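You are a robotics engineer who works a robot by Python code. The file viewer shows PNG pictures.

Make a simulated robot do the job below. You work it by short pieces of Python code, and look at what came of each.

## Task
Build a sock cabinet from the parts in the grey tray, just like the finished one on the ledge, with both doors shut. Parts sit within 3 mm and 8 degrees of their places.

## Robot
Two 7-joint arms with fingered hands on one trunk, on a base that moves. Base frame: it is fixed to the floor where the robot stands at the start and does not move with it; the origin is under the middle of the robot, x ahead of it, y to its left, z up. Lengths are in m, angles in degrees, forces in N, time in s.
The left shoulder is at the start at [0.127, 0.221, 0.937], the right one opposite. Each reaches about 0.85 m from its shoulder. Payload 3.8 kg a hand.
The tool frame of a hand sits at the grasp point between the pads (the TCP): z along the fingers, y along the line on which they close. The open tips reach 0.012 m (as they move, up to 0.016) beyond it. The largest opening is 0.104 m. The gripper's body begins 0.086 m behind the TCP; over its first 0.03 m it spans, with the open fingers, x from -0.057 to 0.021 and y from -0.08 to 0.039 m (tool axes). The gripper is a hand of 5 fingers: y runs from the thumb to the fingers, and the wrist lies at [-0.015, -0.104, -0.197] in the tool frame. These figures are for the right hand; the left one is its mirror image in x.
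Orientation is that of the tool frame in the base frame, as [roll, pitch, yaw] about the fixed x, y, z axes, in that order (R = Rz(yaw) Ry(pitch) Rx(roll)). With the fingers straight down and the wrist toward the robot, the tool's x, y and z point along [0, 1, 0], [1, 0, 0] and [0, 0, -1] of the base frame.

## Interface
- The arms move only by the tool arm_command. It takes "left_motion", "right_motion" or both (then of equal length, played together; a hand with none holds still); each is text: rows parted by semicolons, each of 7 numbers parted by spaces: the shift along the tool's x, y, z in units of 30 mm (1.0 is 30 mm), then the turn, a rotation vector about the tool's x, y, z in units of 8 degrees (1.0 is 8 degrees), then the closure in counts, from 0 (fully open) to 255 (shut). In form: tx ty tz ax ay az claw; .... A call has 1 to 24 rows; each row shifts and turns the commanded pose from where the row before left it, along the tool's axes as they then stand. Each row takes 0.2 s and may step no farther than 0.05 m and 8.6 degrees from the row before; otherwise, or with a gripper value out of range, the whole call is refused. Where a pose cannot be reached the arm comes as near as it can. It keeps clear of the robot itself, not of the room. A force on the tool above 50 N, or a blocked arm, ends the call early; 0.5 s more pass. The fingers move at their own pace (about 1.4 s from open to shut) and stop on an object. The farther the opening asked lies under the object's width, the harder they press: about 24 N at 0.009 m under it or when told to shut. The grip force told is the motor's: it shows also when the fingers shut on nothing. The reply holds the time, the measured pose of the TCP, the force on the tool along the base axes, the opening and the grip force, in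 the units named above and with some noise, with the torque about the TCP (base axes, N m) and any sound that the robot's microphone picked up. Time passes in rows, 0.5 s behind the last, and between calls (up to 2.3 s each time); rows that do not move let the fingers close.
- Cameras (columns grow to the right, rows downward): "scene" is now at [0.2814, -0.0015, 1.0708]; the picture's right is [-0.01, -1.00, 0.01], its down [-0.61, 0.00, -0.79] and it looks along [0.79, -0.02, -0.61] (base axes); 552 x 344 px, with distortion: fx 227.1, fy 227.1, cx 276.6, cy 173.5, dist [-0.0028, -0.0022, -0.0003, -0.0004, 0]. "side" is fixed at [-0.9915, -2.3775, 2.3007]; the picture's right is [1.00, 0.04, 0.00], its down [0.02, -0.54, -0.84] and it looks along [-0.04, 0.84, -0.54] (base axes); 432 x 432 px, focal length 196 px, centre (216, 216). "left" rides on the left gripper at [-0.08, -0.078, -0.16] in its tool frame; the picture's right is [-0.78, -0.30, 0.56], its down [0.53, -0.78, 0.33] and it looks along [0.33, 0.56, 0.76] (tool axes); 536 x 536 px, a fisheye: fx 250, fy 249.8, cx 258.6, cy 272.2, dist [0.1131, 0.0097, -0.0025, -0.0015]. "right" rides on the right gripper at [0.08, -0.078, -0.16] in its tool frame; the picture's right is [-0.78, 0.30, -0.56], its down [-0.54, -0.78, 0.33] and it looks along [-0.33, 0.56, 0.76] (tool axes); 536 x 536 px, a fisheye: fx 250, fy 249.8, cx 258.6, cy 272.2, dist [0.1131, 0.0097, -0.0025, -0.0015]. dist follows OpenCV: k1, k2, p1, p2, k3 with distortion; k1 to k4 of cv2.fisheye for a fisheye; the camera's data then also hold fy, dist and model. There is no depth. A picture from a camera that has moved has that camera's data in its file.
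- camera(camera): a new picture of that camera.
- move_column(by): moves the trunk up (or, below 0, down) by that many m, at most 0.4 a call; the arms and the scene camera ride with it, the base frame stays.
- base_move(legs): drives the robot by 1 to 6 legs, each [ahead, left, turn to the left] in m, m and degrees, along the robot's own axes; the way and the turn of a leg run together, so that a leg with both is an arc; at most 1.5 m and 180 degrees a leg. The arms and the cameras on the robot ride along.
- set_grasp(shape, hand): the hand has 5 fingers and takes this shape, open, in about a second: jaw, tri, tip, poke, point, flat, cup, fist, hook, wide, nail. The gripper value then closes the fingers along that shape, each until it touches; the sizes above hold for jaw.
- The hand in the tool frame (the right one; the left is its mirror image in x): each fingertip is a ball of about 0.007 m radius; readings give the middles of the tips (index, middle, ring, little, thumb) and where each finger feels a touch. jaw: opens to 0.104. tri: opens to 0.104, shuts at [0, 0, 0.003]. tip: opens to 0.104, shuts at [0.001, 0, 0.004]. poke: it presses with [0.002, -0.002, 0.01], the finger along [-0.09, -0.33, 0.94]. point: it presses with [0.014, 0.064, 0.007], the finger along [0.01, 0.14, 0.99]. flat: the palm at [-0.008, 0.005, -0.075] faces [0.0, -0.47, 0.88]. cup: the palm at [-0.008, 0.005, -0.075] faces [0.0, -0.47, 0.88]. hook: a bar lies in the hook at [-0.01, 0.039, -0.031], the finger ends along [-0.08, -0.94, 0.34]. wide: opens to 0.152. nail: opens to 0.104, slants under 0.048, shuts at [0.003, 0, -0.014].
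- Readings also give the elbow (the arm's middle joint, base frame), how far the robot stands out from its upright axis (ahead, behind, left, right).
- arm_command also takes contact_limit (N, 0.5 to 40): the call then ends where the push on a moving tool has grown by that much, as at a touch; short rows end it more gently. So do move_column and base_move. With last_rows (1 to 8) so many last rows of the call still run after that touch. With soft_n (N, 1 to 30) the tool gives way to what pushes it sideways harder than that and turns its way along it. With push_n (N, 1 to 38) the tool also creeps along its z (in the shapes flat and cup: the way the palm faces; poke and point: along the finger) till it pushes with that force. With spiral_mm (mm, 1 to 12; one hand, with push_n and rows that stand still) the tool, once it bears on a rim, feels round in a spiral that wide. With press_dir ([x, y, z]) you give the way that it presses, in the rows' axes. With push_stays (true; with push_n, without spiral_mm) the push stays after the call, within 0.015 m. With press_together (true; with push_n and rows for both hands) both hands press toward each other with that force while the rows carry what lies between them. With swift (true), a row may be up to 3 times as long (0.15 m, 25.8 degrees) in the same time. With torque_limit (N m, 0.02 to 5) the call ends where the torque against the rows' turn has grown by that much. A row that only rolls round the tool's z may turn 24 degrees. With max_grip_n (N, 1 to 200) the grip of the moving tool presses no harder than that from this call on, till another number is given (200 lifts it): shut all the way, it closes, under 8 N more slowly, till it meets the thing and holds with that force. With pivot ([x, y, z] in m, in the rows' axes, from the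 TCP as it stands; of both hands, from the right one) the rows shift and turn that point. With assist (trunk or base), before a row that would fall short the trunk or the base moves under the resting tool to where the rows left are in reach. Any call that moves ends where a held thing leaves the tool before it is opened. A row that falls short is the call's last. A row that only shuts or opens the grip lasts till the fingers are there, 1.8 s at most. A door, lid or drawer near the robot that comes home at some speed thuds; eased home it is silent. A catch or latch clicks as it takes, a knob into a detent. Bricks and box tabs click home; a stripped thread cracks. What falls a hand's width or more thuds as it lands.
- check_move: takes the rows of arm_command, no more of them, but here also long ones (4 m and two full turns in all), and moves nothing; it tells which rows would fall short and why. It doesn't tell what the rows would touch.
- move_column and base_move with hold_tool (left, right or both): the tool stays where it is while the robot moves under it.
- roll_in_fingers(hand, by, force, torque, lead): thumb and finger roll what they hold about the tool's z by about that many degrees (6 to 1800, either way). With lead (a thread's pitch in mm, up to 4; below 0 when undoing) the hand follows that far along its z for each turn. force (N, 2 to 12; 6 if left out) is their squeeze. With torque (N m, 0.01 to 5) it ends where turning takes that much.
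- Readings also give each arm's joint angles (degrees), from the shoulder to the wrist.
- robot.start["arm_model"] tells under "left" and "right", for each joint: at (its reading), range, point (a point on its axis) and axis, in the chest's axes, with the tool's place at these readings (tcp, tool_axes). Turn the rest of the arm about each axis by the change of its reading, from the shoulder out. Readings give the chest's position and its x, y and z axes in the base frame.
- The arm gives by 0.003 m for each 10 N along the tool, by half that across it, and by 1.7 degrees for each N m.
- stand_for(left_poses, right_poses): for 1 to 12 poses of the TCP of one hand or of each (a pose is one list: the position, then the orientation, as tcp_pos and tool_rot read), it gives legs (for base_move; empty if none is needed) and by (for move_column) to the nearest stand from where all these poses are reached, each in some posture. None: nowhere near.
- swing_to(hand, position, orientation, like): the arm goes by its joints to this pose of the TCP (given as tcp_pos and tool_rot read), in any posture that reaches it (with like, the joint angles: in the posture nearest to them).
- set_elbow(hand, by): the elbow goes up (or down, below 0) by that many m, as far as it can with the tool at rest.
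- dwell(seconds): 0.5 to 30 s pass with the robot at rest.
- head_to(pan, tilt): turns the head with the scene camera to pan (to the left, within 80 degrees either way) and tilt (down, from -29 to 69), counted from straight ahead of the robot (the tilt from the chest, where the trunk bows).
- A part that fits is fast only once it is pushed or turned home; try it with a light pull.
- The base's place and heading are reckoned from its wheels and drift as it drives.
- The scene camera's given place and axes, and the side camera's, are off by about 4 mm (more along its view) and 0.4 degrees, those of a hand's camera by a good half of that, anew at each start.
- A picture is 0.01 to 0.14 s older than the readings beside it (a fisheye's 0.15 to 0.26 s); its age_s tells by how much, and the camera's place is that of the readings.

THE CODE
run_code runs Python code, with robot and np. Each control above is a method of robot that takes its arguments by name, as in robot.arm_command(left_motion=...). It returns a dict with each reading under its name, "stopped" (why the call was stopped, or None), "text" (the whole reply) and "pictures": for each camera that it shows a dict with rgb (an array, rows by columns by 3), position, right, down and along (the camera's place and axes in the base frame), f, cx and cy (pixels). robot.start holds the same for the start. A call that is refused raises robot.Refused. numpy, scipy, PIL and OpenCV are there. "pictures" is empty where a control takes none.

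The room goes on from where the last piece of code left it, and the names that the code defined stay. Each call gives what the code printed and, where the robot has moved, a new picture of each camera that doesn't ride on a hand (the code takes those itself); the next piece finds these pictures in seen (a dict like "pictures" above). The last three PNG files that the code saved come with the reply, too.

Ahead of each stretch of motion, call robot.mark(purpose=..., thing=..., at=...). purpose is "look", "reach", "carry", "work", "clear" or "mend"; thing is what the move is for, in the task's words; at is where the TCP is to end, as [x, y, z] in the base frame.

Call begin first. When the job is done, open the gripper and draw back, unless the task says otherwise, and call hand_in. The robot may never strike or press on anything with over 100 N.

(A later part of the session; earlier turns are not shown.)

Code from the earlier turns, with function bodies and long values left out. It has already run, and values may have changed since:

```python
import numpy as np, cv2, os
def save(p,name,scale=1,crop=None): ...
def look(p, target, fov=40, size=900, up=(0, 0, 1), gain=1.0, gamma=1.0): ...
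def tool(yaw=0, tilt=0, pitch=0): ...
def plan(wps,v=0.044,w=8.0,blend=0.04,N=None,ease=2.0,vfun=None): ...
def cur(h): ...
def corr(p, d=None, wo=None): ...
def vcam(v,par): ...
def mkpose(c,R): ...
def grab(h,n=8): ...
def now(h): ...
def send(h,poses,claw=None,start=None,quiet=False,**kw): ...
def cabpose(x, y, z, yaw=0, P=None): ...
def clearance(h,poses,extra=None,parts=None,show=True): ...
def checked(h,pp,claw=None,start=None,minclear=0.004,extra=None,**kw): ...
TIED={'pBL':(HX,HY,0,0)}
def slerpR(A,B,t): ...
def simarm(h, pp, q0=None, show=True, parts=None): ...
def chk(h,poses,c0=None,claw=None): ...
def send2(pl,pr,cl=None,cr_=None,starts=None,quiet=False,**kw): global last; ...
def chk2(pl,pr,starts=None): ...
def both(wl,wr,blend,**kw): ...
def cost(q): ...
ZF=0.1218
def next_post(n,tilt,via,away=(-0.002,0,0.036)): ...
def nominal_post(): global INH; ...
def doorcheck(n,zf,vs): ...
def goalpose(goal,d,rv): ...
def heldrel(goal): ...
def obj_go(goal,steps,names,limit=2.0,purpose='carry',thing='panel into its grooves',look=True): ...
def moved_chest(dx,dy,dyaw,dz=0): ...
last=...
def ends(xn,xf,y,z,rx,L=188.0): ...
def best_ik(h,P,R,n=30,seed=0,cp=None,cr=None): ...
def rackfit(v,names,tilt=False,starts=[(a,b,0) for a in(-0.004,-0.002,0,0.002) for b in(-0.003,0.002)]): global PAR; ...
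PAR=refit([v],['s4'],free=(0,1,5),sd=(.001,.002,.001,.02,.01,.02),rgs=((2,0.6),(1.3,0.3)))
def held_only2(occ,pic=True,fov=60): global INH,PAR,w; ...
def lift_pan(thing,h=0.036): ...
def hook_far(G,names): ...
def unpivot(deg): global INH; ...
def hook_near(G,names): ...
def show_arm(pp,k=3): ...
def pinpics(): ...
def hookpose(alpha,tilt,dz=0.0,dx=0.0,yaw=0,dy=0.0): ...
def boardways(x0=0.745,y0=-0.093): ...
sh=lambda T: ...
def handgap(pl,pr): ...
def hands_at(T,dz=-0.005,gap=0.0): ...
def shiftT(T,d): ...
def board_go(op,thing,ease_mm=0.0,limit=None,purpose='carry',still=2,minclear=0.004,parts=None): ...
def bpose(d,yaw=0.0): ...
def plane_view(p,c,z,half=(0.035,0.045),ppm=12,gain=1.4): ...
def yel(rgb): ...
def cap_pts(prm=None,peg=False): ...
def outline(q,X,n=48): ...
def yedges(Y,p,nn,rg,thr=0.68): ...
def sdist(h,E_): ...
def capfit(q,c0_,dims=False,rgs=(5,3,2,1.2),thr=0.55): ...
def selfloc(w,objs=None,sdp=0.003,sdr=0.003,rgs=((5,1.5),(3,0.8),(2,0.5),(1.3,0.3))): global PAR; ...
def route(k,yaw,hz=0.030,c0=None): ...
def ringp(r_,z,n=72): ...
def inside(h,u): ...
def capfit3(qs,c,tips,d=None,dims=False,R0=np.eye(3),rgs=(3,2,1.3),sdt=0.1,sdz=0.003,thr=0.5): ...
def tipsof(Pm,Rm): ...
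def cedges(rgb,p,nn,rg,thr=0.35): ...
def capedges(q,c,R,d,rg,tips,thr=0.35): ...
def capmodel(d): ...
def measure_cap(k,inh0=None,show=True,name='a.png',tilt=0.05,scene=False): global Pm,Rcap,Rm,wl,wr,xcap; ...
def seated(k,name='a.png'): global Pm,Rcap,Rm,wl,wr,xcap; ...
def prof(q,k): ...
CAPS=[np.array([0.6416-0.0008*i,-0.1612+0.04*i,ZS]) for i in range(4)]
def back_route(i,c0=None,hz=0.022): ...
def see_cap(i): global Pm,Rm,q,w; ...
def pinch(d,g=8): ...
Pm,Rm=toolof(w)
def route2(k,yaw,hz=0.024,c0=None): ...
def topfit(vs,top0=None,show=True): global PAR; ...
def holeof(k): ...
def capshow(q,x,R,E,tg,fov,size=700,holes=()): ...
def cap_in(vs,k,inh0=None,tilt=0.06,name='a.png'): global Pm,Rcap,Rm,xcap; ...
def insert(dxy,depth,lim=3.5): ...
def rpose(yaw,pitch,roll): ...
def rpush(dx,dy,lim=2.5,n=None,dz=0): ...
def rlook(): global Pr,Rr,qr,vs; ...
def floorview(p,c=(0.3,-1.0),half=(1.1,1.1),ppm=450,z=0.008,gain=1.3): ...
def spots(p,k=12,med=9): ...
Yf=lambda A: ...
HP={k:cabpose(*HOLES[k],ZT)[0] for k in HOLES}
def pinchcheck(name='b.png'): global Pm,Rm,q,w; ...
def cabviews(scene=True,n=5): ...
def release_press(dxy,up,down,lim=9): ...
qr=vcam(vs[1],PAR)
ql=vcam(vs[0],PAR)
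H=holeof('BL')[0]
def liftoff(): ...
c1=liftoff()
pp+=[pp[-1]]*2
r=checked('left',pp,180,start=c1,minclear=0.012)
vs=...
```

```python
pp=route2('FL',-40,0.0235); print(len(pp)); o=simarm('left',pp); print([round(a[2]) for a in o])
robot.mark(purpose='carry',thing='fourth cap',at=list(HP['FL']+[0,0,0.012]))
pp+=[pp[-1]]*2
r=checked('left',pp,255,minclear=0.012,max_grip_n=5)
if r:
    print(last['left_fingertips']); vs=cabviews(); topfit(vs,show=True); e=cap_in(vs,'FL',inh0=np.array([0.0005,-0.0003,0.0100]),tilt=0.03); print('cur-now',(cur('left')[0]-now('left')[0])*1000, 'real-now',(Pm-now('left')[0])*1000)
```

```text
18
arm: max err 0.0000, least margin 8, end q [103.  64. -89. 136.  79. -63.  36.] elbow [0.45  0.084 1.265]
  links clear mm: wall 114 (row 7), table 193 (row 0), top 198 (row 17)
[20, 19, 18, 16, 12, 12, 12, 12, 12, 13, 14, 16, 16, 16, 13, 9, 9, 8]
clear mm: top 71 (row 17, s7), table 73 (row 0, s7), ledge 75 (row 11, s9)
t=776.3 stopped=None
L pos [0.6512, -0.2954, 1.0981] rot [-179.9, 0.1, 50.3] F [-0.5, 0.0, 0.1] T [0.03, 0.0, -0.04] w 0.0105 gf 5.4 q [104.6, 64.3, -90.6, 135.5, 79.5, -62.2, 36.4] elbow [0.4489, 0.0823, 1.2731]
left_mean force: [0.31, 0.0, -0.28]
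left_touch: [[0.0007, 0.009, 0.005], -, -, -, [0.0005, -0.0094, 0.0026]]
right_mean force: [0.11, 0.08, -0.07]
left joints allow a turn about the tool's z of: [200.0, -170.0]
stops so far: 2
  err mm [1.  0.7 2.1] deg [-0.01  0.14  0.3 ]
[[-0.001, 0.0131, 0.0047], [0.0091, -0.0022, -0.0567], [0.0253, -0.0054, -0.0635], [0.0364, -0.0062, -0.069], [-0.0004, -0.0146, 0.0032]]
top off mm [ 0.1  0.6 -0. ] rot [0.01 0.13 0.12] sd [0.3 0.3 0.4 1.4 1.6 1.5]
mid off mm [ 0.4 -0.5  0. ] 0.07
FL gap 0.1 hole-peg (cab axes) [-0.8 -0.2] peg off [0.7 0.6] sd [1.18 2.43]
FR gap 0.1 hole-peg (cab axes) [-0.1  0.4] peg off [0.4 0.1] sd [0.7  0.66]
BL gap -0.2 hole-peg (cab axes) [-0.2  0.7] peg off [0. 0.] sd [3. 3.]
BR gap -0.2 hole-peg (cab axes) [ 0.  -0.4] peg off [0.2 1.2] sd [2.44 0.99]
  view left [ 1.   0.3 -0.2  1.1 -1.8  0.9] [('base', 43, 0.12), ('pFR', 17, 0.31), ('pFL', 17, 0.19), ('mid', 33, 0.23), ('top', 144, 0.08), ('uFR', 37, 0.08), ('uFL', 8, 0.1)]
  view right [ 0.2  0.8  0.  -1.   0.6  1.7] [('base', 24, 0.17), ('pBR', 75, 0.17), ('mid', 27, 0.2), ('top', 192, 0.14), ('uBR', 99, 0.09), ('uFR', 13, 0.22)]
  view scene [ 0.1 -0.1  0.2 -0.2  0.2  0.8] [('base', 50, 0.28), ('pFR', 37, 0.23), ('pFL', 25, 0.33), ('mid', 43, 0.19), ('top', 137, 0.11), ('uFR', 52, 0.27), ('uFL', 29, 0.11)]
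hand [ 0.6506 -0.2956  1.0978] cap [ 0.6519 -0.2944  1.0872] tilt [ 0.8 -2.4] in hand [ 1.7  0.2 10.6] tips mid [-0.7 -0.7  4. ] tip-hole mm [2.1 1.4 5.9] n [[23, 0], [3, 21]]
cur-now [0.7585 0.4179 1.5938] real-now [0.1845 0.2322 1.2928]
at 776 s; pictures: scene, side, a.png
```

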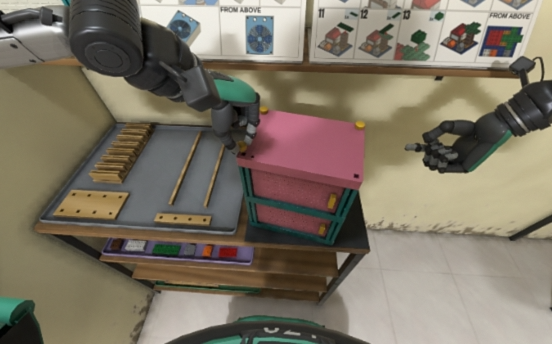

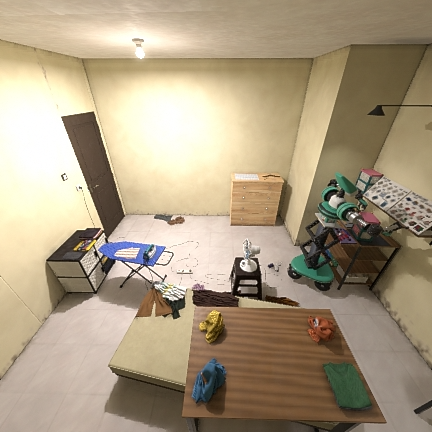

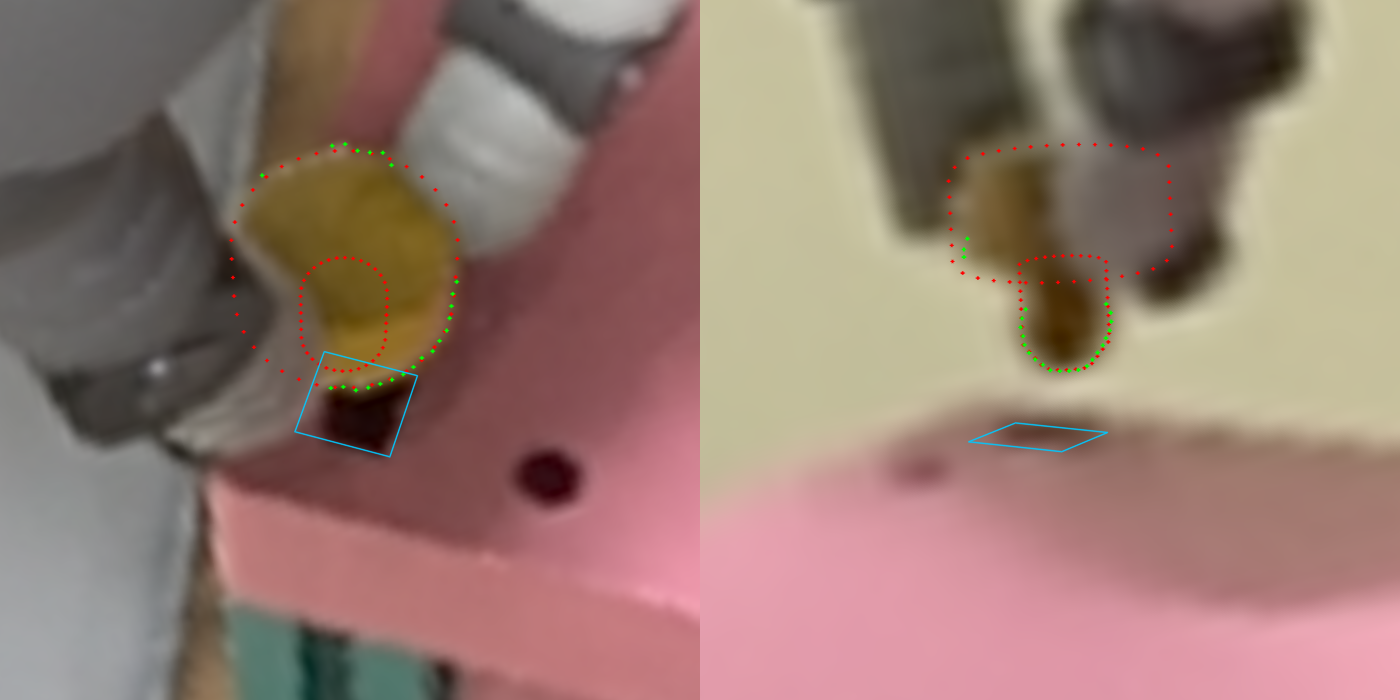

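```python
c0=now('left'); d=np.array([-0.0014,-0.0012,-0.0028])
pp=[(c0[0]+d*f,c0[1]) for f in (0.35,0.75,1,1,1)]
send('left',pp,255,start=c0,contact_limit=2.5)
vs=cabviews(True,4); topfit(vs,show=False); e=cap_in(vs,'FL',inh0=np.array([0.0015,0,0.0105]),tilt=0.03); lag=cur('left')[0]-now('left')[0]; print('lag',lag*1000)
if np.abs(e[:2]).max()<0.0022 and not last['stopped']:
    insert(-e[:2]+0.4*lag[:2]+[0.0003,0],e[2]+0.0068,lim=2.5)
    vs=cabviews(False,4); topfit(vs,show=False); e=cap_in(vs,'FL',inh0=np.array([0.0015,0,0.0105]),tilt=0.03,name='b.png'); print((cur('left')[0]-now('left')[0])*1000)
```

```text
t=777.5 stopped=None
L pos [0.6486, -0.2971, 1.094] rot [-179.9, 0.1, 50.3] F [-0.2, 0.6, 0.3] T [0.02, 0.0, 0.0] w 0.0105 gf 4.6 q [104.2, 64.2, -90.8, 136.0, 78.7, -62.1, 37.1] elbow [0.4511, 0.0848, 1.2707]
left_mean force: [0.22, 0.15, 0.38]
left_touch: [[0.0001, 0.0094, 0.0048], -, -, -, [-0.0002, -0.0089, 0.0022]]
right_mean force: [-0.08, 0.01, -0.11]
left joints allow a turn about the tool's z of: [200.0, -160.0]
stops so far: 2
  err mm [-0.4 -0.1  0.3] deg [0.01 0.04 0.29]
top off mm [-0.   0.7 -0.2] rot [-0.    0.22  0.14] sd [0.3 0.3 0.5 1.4 1.6 1.6]
mid off mm [ 0.4 -0.6  0. ] 0.14
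FL gap 0.0 hole-peg (cab axes) [-1.   0.3] peg off [0.7 0.2] sd [1.11 2.41]
FR gap 0.0 hole-peg (cab axes) [0.1 0.2] peg off [0.1 0.3] sd [0.77 0.71]
BL gap -0.5 hole-peg (cab axes) [-0.3  0.8] peg off [0. 0.] sd [3. 3.]
BR gap -0.4 hole-peg (cab axes) [-0.1 -0.2] peg off [0.3 1. ] sd [2.4  0.98]
hand [ 0.648  -0.2974  1.094 ] cap [ 0.6487 -0.2962  1.0849] tilt [-0.  -9.8] in hand [ 1.4 -0.1  9.1] tips mid [-0.7 -0.7  4. ] tip-hole mm [ 0.1 -0.6  3.8] n [[23, 0], [0, 19]]
lag [-0.3736 -0.1415  0.3312]
t=780.1 stopped=stopped in row 10 (left hand): the force on the tool changed by as much as was asked; the commanded pose now lies on the row's line, as far along as the tool got
L pos [0.6501, -0.2966, 1.0845] rot [-179.9, 0.1, 50.3] F [0.0, -0.1, 0.7] T [0.0, 0.0, -0.01] w 0.0104 gf 5.2 q [102.9, 64.3, -91.5, 136.0, 76.9, -61.2, 37.3] elbow [0.4453, 0.0854, 1.2677]
left_touch: [[0.0001, 0.0096, 0.0046], -, -, -, [-0.0001, -0.008, 0.0027]]
left joints allow a turn about the tool's z of: [200.0, -160.0]
stops so far: 2
stopped in row 10 (left hand): the force on the tool changed by as much as was asked; the commanded pose now lies on the row's line, as far along as the tool got
  err mm [ 1.1 -0.2  1.5] deg [-0.03 -0.    0.34]
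top off mm [0.2 0.3 0.3] rot [0.04 0.2  0.03] sd [0.3 0.4 0.6 1.6 1.8 1.9]
mid off mm [ 0.4 -0.6  0. ] 0.04
FL gap 0.6 hole-peg (cab axes) [-0.6 -0.2] peg off [0.7 0.4] sd [1.21 2.82]
FR gap 0.4 hole-peg (cab axes) [ 0.6 -0.3] peg off [-0.4  0.6] sd [1.51 1.14]
BL gap 0.1 hole-peg (cab axes) [0.1 0.3] peg off [0. 0.] sd [3. 3.]
BR gap -0.0 hole-peg (cab axes) [ 0.1 -0.7] peg off [0.2 1.1] sd [2.44 1.01]
hand [ 0.6498 -0.297   1.085 ] cap [ 0.6488 -0.2959  1.0774] tilt [ 0.4 -0.1] in hand [ 0.2 -1.4  7.6] tips mid [-0.9 -0.6  3.4] tip-hole mm [-1.7  0.1 -4.3] n [[24, 0], [1, 0]]
[ 0.3832 -0.0221 -0.8633]
at 780 s; pictures: scene, side, a.png, b.png
```

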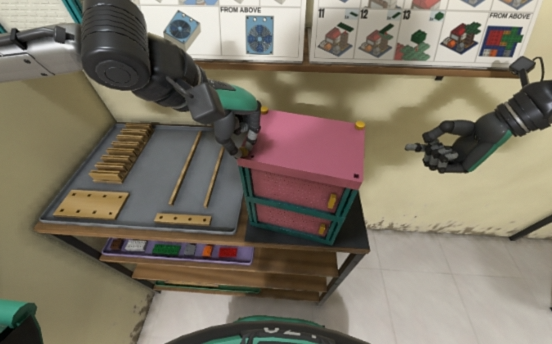

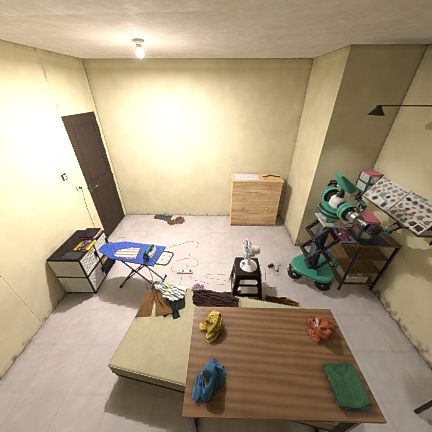

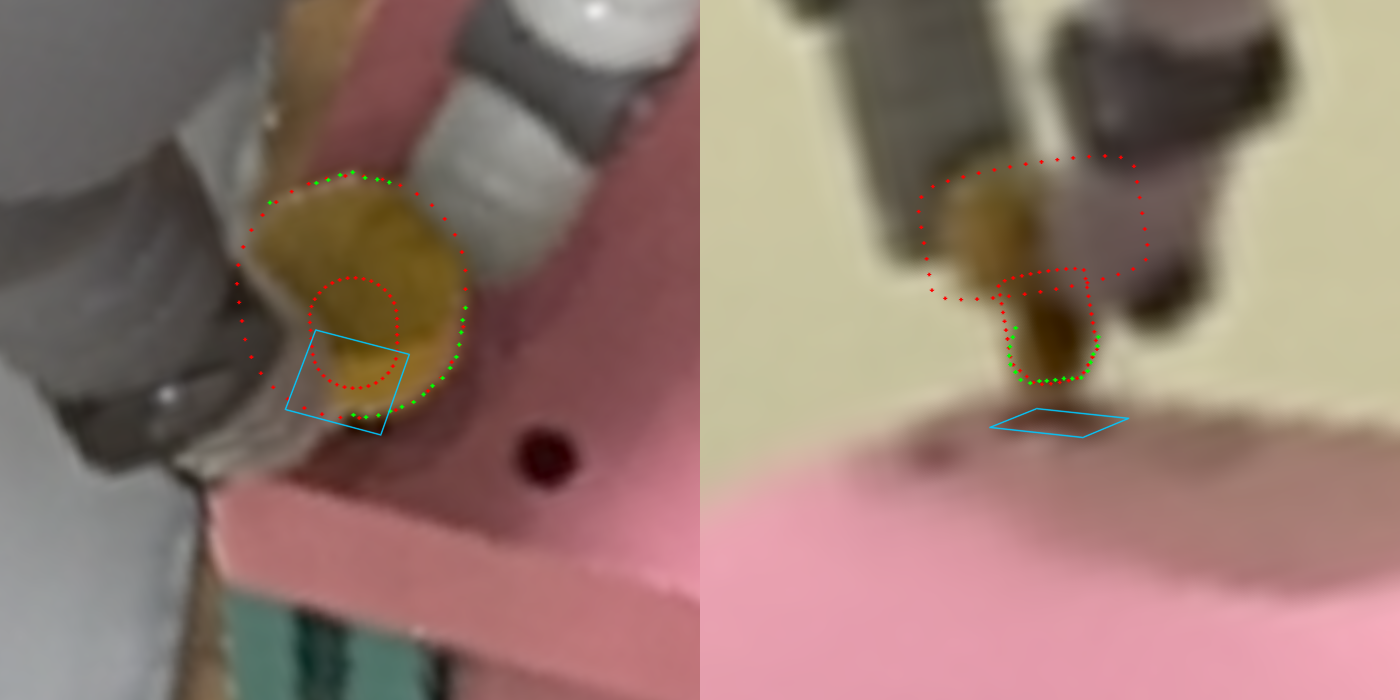

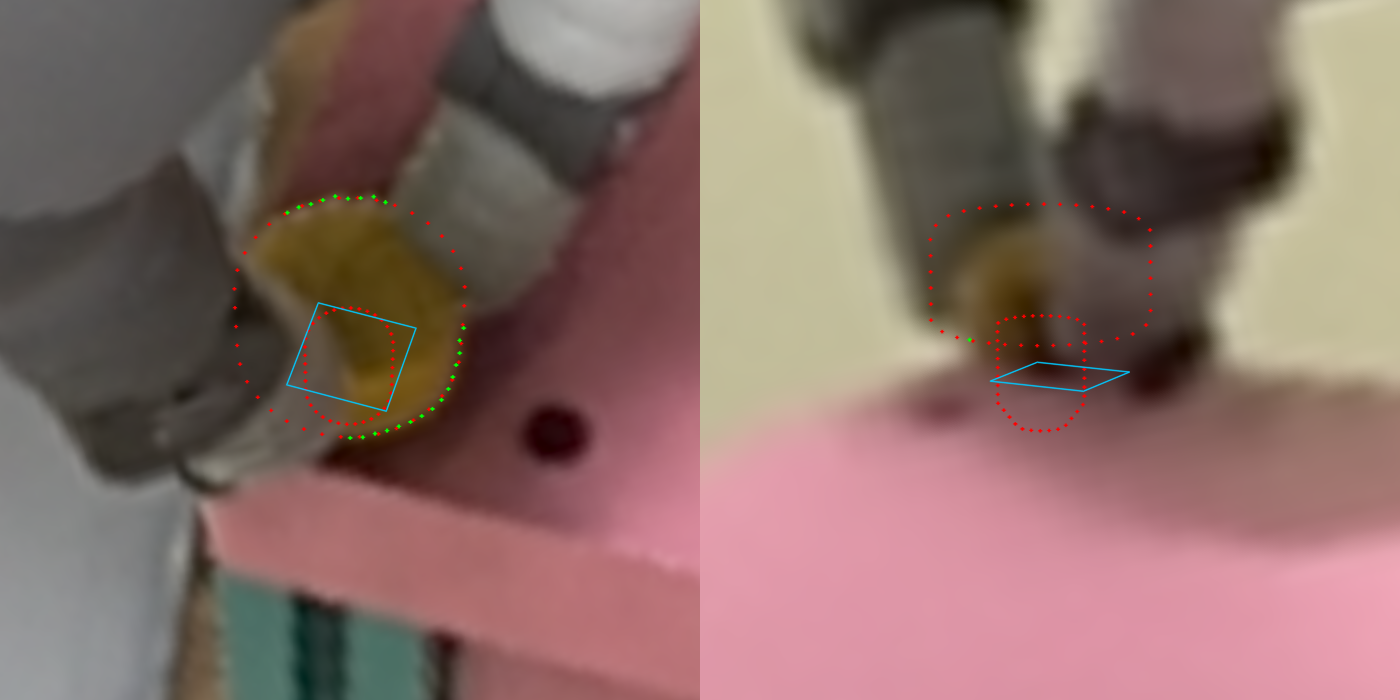

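```python
robot.mark(purpose='work',thing='fourth cap',at=list(HP['FL']+[0,0,0.017]))
release_press([0.0008,0.0012],0.0120,0.0132)
vs=cabviews(False,4); topfit(vs,show=False); qr=vcam(vs[1],PAR); ql=vcam(vs[0],PAR); H=holeof('FL')[0]
save(np.hstack([look(ql,H+[0,0,0.005],16,700,gain=1.5,gamma=0.8)['rgb'],look(qr,H+[0,0,0.005],7.5,700,gain=1.5,gamma=0.8)['rgb']]),'a.png')
```

```text
t=786.0 stopped=stopped in row 11 (left hand): the force on the tool changed by as much as was asked; the commanded pose now lies on the row's line, as far along as the tool got
L pos [0.652, -0.2962, 1.0926] rot [-179.9, 0.0, 50.3] F [-0.1, -0.2, 3.8] T [0.01, 0.02, 0.01] w 0.0034 gf 0.0 q [103.0, 64.3, -90.4, 135.6, 78.1, -61.9, 36.6] elbow [0.4486, 0.0852, 1.2683]
left_touch: [-, -, -, -, [-0.0001, -0.0082, 0.0104]]
left joints allow a turn about the tool's z of: [200.0, -160.0]
heard: snap
stops so far: 2
stopped in row 11 (left hand): the force on the tool changed by as much as was asked; the commanded pose now lies on the row's line, as far along as the tool got
  err mm [ 1.5 -0.8  8.4] deg [0.09 0.07 0.06]
[[-0.0012, 0.0093, 0.0037], [0.0084, -0.004, -0.0471], [0.0251, -0.0077, -0.055], [0.0364, -0.0093, -0.0609], [0.0005, -0.0103, 0.0028]]
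top off mm [ 0.4 -0.   0.3] rot [0.07 0.07 0.02] sd [0.3 0.5 0.6 1.7 1.8 1.8]
mid off mm [ 0.4 -0.5  0. ] 0.03
FL gap 0.6 hole-peg (cab axes) [-0.2 -0.8] peg off [0.5 0.7] sd [1.32 2.82]
FR gap 0.3 hole-peg (cab axes) [ 0.8 -0.6] peg off [-0.4  0.6] sd [1.52 1.08]
BL gap 0.4 hole-peg (cab axes) [ 0.3 -0. ] peg off [0. 0.] sd [3. 3.]
BR gap 0.1 hole-peg (cab axes) [ 0.2 -0.9] peg off [0.2 0.9] sd [2.42 0.99]
at 786 s; pictures: scene, side, a.png
```

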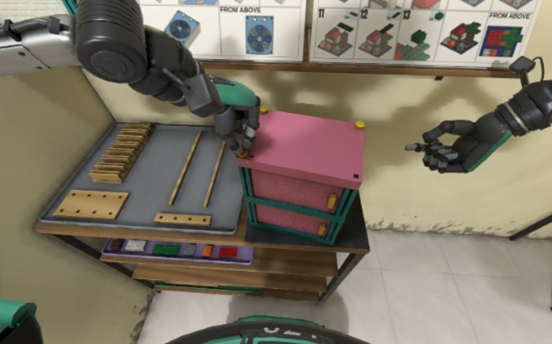

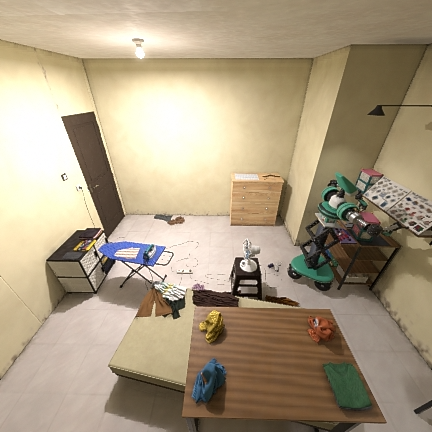

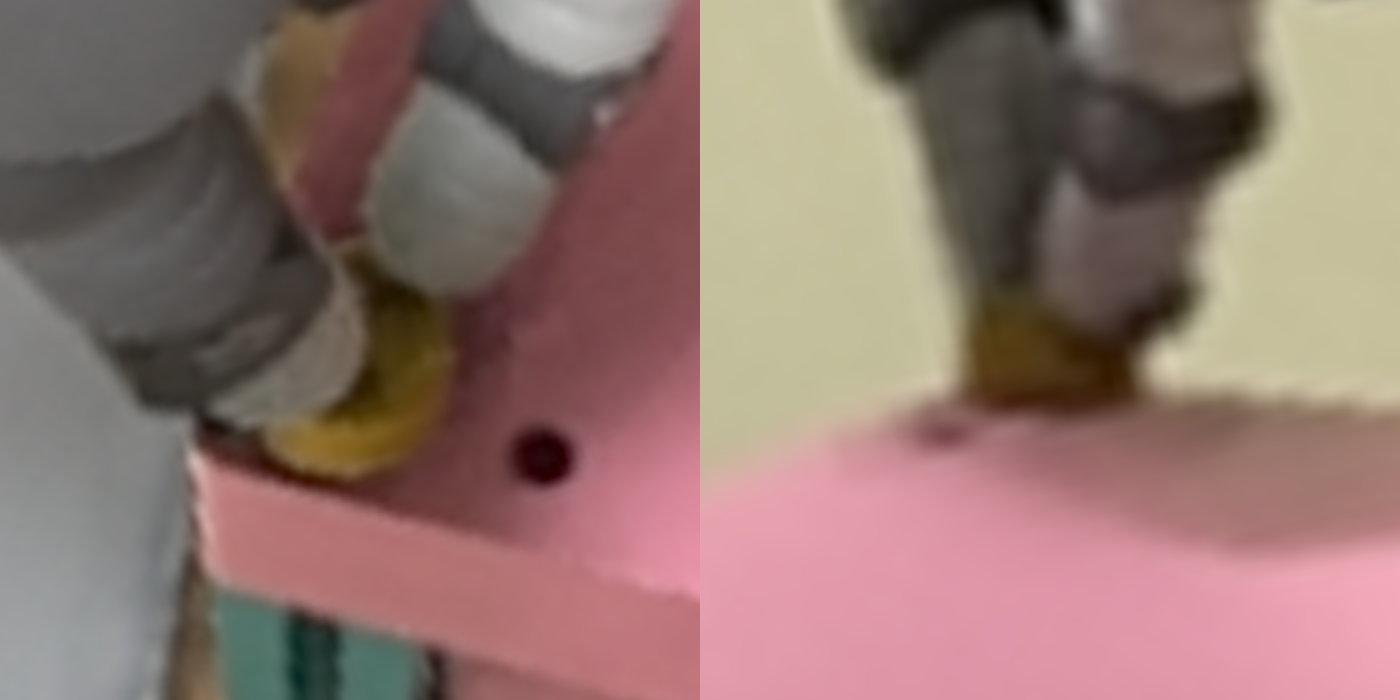

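```python
robot.mark(purpose='clear',thing='fourth cap',at=list(HP['FL']+[0,0,0.04]))
c1=liftoff()
cr=now('right')
for P,yaw in (((0.55,-0.95,0.85),-70),((0.55,-0.95,0.85),-50),((0.60,-0.92,0.85),-60),((0.55,-0.95,0.75),-60)):
    Rt=tool(yaw); pp=plan([cr,(np.array([0.68,-0.76,0.98]),slerpR(cr[1],Rt,0.3)),(np.array(P),Rt)],v=0.04,w=8,blend=0.06); print(P,yaw,len(pp)); clearance('right',pp); simarm('right',pp); print(chk('right',pp[:24],cr)[:150])
```

```text
after opening 0.0305 0.2 [0.3, 0.3, -0.2] None
(0.55, -0.95, 0.85) -70 13
clear mm: ledge 62 (row 0, s11), poster 72 (row 0, s11), top 145 (row 0, s10)
arm: max err 0.0000, least margin 15, end q [  70.  106. -107.  117. -149.   58.  -68.] elbow [ 0.246 -0.897  1.253]
  links clear mm: ledge 146 (row 0), poster 152 (row 0), top 249 (row 0)
every row is in reach
(0.55, -0.95, 0.85) -50 13
clear mm: ledge 62 (row 0, s11), poster 72 (row 0, s11), top 146 (row 0, s10)
arm: max err 0.0000, least margin 10, end q [  72.  111. -110.  117. -154.   42.  -85.] elbow [ 0.22 -0.89  1.26]
  links clear mm: ledge 146 (row 0), poster 151 (row 0), top 250 (row 0)
every row is in reach
(0.6, -0.92, 0.85) -60 13
clear mm: ledge 62 (row 0, s11), poster 72 (row 0, s11), top 146 (row 0, s10)
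arm: max err 0.0000, least margin 15, end q [  71.   99. -105.  115. -149.   57.  -74.] elbow [ 0.276 -0.901  1.241]
  links clear mm: ledge 146 (row 0), poster 152 (row 0), top 249 (row 0)
every row is in reach
(0.55, -0.95, 0.75) -60 14
clear mm: ledge 62 (row 0, s11), poster 72 (row 0, s11), top 146 (row 0, s10)
arm: max err 0.0050, least margin 0, end q [  63.   92. -117.  103. -164.   44.  -54.] elbow [ 0.305 -0.901  1.221]
  links clear mm: ledge 146 (row 0), poster 152 (row 0), top 249 (row 0)
every row is in reach
at 788 s; pictures: scene, side
```

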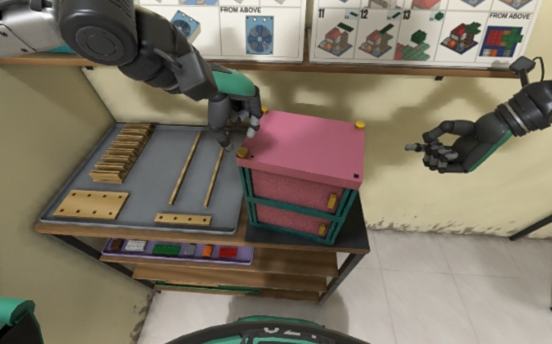

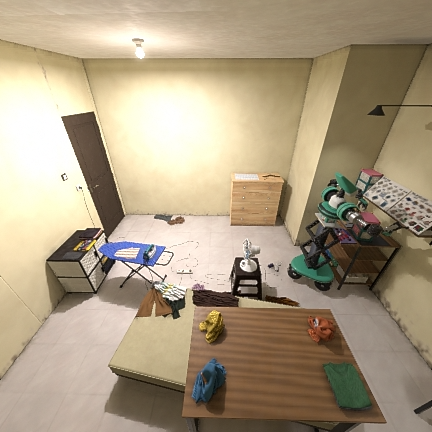

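```python
vs=cabviews(True,5); topfit(vs,show=False)
for n in TIED: PAR[n]=mkpose(*cabpose(*TIED[n]))
doorcheck('d1',ZF,vs); doorcheck('d2',0,vs)
cl0,cr=now('left'),now('right'); Rt=tool(-65)
wl_=[cl0,(cl0[0]+[0.01,0.02,0.025],cl0[1]),(np.array([0.69,-0.17,1.11]),tool(-35)),(np.array([0.64,-0.08,1.0]),tool(-30))]
wr_=[cr,(np.array([0.68,-0.76,0.98]),slerpR(cr[1],Rt,0.3)),(np.array([0.58,-0.94,0.86]),Rt)]
pa,pb=both(wl_,wr_,0.03,v=0.04,w=8); pa+=[pa[-1]]*2; pb+=[pb[-1]]*2
c1_=clearance('left',pa); c2_=clearance('right',pb); simarm('left',pa); t=chk2(pa,pb,(cl0,cr)); print(t)
if min(c1_,c2_)>0.02 and t.startswith('every'):
    robot.mark(purpose='look',thing='dropped cap',at=[0.58,-0.94,0.86])
    send2(pa,pb,180,0,starts=(cl0,cr))
    pr=grab('right',12); pl=grab('left',8)
    save(np.clip(pr['rgb']*1.2,0,255),'a.png',2); save(floorview(corr(pr,PAR['right']),c=(0.1,-1.7),half=(1.1,1.2),gain=1.1),'b.png'); save(np.clip(pl['rgb']*1.3,0,255),'c.png',2); print(spots(pr,12))
```

```text
top off mm [-0.   0.6  0.1] rot [0.05 0.15 0.09] sd [0.3 0.3 0.5 1.5 1.7 1.6]
mid off mm [ 0.4 -0.4  0. ] 0.07
FL gap 0.4 hole-peg (cab axes) [-1.4 -0.3] peg off [1.2 0.8] sd [1.14 2.42]
FR gap 0.2 hole-peg (cab axes) [0.2 0.2] peg off [-0.1  0.3] sd [0.69 0.63]
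BL gap 0.1 hole-peg (cab axes) [-0.2  0.7] peg off [0. 0.] sd [3. 3.]
BR gap -0.1 hole-peg (cab axes) [-0.  -0.6] peg off [0.1 1.3] sd [2.44 1.01]
t_d [ 0.6307 -0.393   0.9516] [-10.19   0.    -0.22] moved mm [-0.1  0.3  0. ] sd [0.15 0.21 0.  ] [(42, 0.07), (43, 0.12)]
door off mm [-0.2  0.2  0.5] rot [-0.   -0.22 -0.02]
t_d [ 0.6316 -0.3932  0.8298] [-9.74  0.   -0.12] moved mm [0.9 0.1 0. ] sd [0.2  0.41 0.  ] [(32, 0.09), (25, 0.13)]
door off mm [0.8 0.2 0.5] rot [ 0.   -0.12  0.44]
clear mm: top 88 (row 0, s7), ledge 92 (row 6, s9), poster 93 (row 6, s9)
clear mm: ledge 62 (row 0, s11), poster 72 (row 0, s11), top 146 (row 0, s10)
arm: max err 0.0000, least margin 10, end q [ 93. 103. -99. 133.  84. -47.   1.] elbow [0.262 0.126 1.236]
  links clear mm: wall 113 (row 9), top 216 (row 0), ledge 230 (row 8)
every row is in reach
t=791.5 stopped=None
L pos [0.6405, -0.0802, 0.999] rot [179.8, 0.1, 60.1] F [-0.7, -0.1, 0.7] T [-0.02, -0.03, -0.02] w 0.0305 gf 0.1 q [90.5, 103.0, -95.7, 133.2, 84.3, -46.3, 0.7] elbow [0.2594, 0.1262, 1.2375]
R pos [0.5795, -0.9378, 0.8608] rot [179.7, 0.1, 25.0] F [-1.2, -0.7, -0.8] T [0.01, 0.0, 0.0] w 0.0 gf 0.0 q [70.2, 103.7, -103.7, 117.3, -147.6, 58.8, -73.0] elbow [0.2575, -0.9005, 1.2484]
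left_mean force: [0.06, 0.28, -0.27]
right_mean force: [-0.03, -0.46, 0.84]
left joints allow a turn about the tool's z of: [190.0, -140.0]
right joints allow a turn about the tool's z of: [300.0, -50.0]
stops so far: 2
   left err mm [ 0.5 -0.2 -1. ] deg [-0.19 -0.12  0.1 ]
   right err mm [-0.5  2.2  0.8] deg [-0.31 -0.04  0.  ]
[(364, 119, 0.48), (369, 121, 0.43), (207, 484, 0.37), (395, 46, 0.27), (386, 149, 0.27), (467, 287, 0.25), (462, 279, 0.24), (403, 131, 0.24), (458, 280, 0.24), (402, 19, 0.23), (486, 271, 0.23), (391, 2, 0.23)]
at 792 s; pictures: scene, side, a.png, b.png, c.png
```

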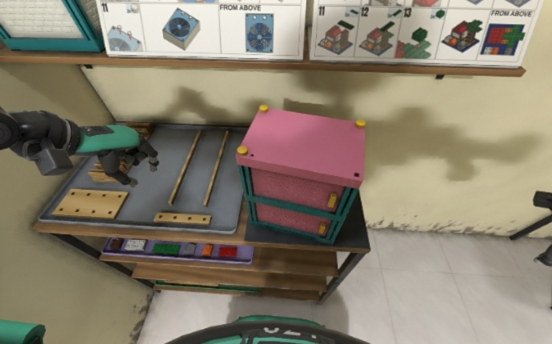

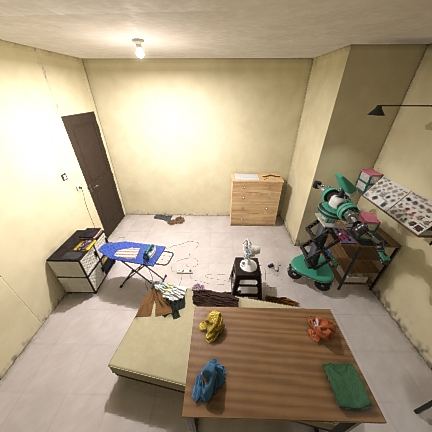

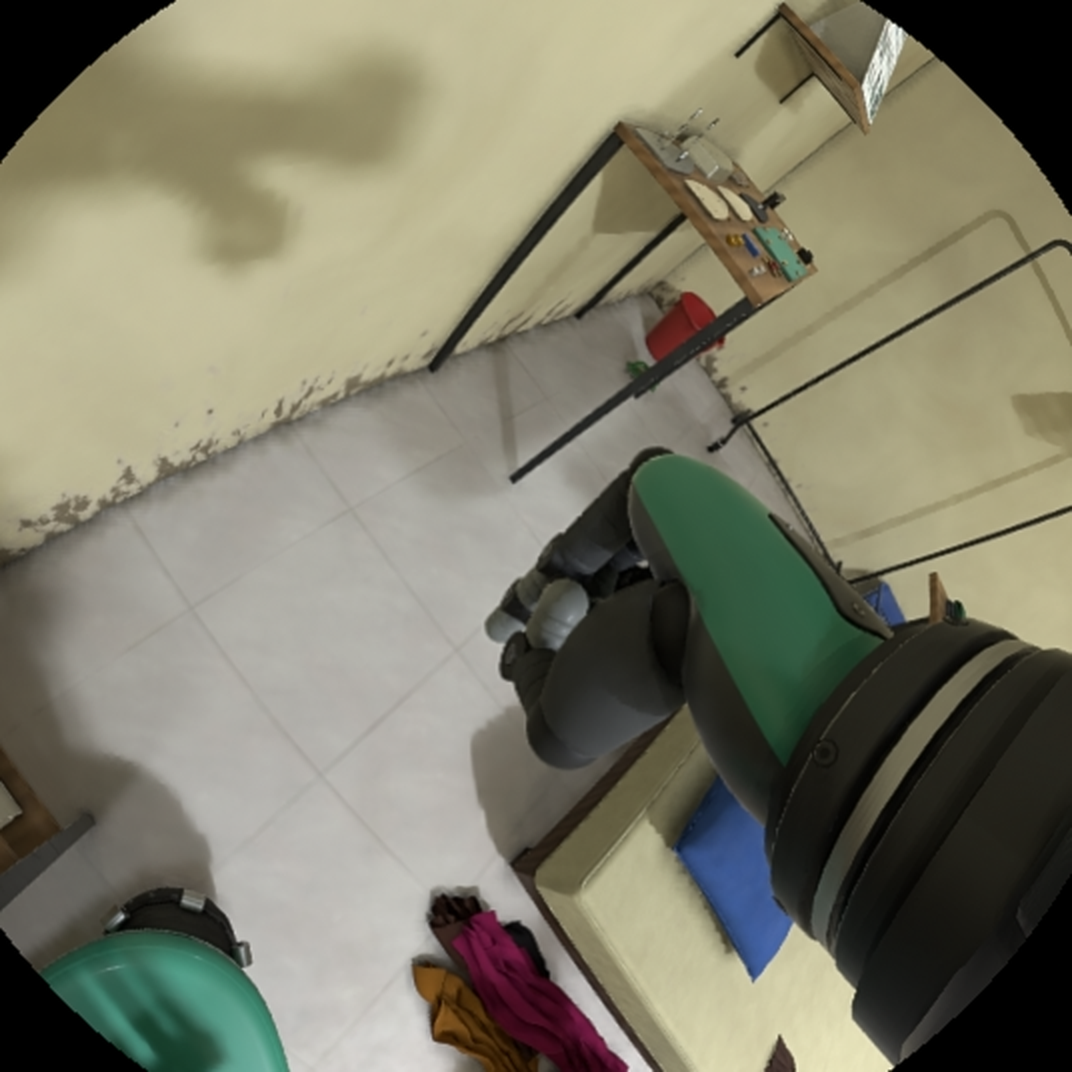

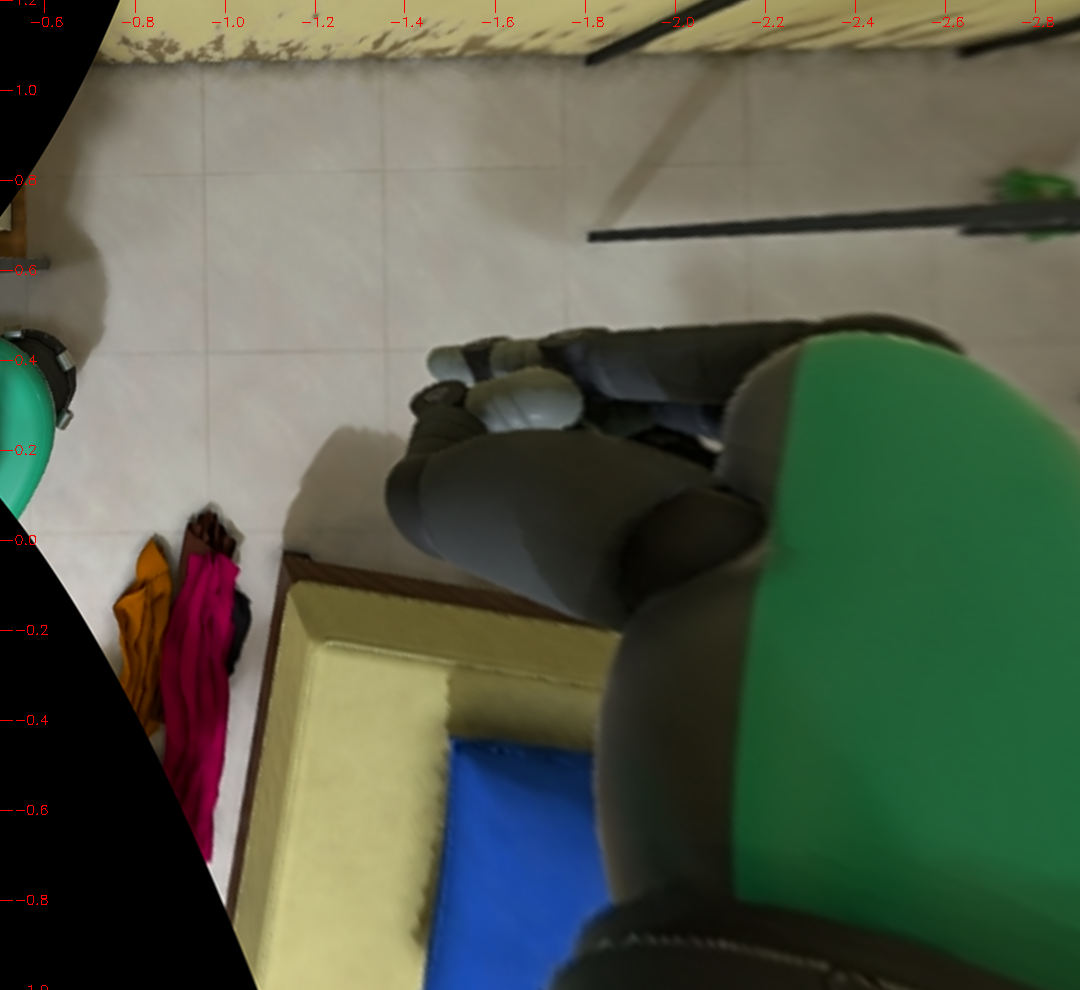

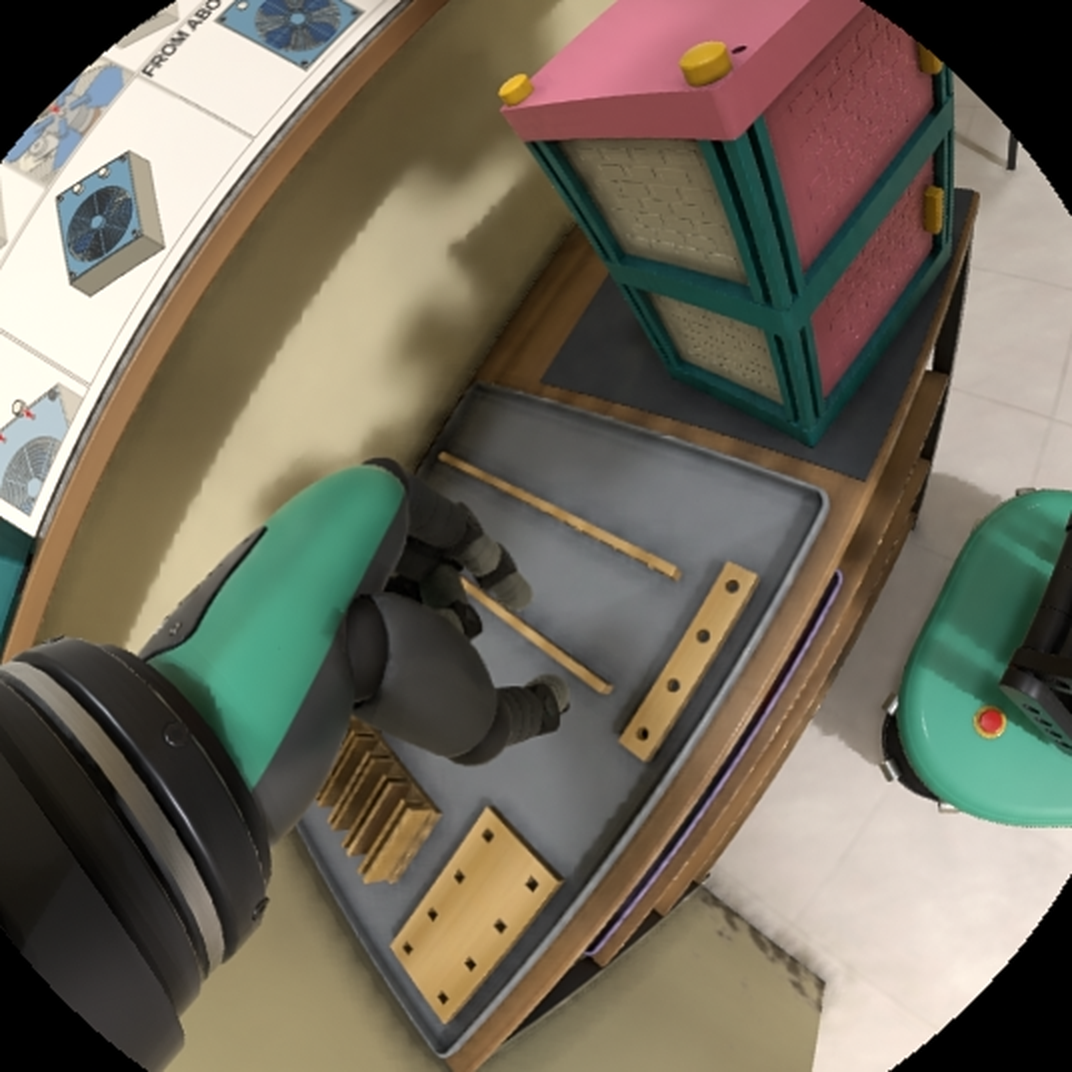

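```python
cr=now('right'); pp=plan([cr,(cr[0]+[-0.02,-0.04,0],tool(-100))],v=0.04,w=8); pp+=[pp[-1]]*2; simarm('right',pp)
r=checked('right',pp,0,start=cr,minclear=0.02)
if r:
    pr=grab('right',12)
    save(np.clip(pr['rgb']*1.2,0,255),'a.png',2); save(floorview(corr(pr,PAR['right']),c=(0.1,-2.0),half=(1.0,1.4),gain=1.2),'b.png'); print(spots(pr,12))
```

```text
arm: max err 0.0000, least margin 18, end q [  73.   97. -103.  107. -133.   76.  -54.] elbow [ 0.287 -0.902  1.235]
  links clear mm: ledge 271 (row 5), top 302 (row 0), uFR 315 (row 0)
clear mm: ledge 215 (row 5, s11), top 304 (row 0, s11), uBR 308 (row 0, s11)
t=794.0 stopped=None
R pos [0.5598, -0.9793, 0.8605] rot [179.9, -0.1, -9.8] F [-0.6, 0.3, 0.2] T [0.01, 0.02, 0.02] w 0.0 gf 0.1 q [71.0, 97.6, -100.8, 107.4, -133.1, 76.2, -54.0] elbow [0.2853, -0.9019, 1.2364]
left_mean force: [0.19, 0.24, 0.0]
right_mean force: [0.02, -0.08, -0.16]
right joints allow a turn about the tool's z of: [360.0, -80.0]
stops so far: 2
  err mm [0.1 0.5 0.7] deg [-0.12 -0.08  0.2 ]
[(502, 301, 0.51), (234, 10, 0.4), (249, 423, 0.33), (480, 191, 0.32), (483, 288, 0.31), (467, 81, 0.3), (269, 3, 0.3), (491, 309, 0.28), (393, 148, 0.28), (486, 303, 0.27), (475, 213, 0.26), (477, 217, 0.24)]
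at 794 s; pictures: scene, side, a.png, b.png
```

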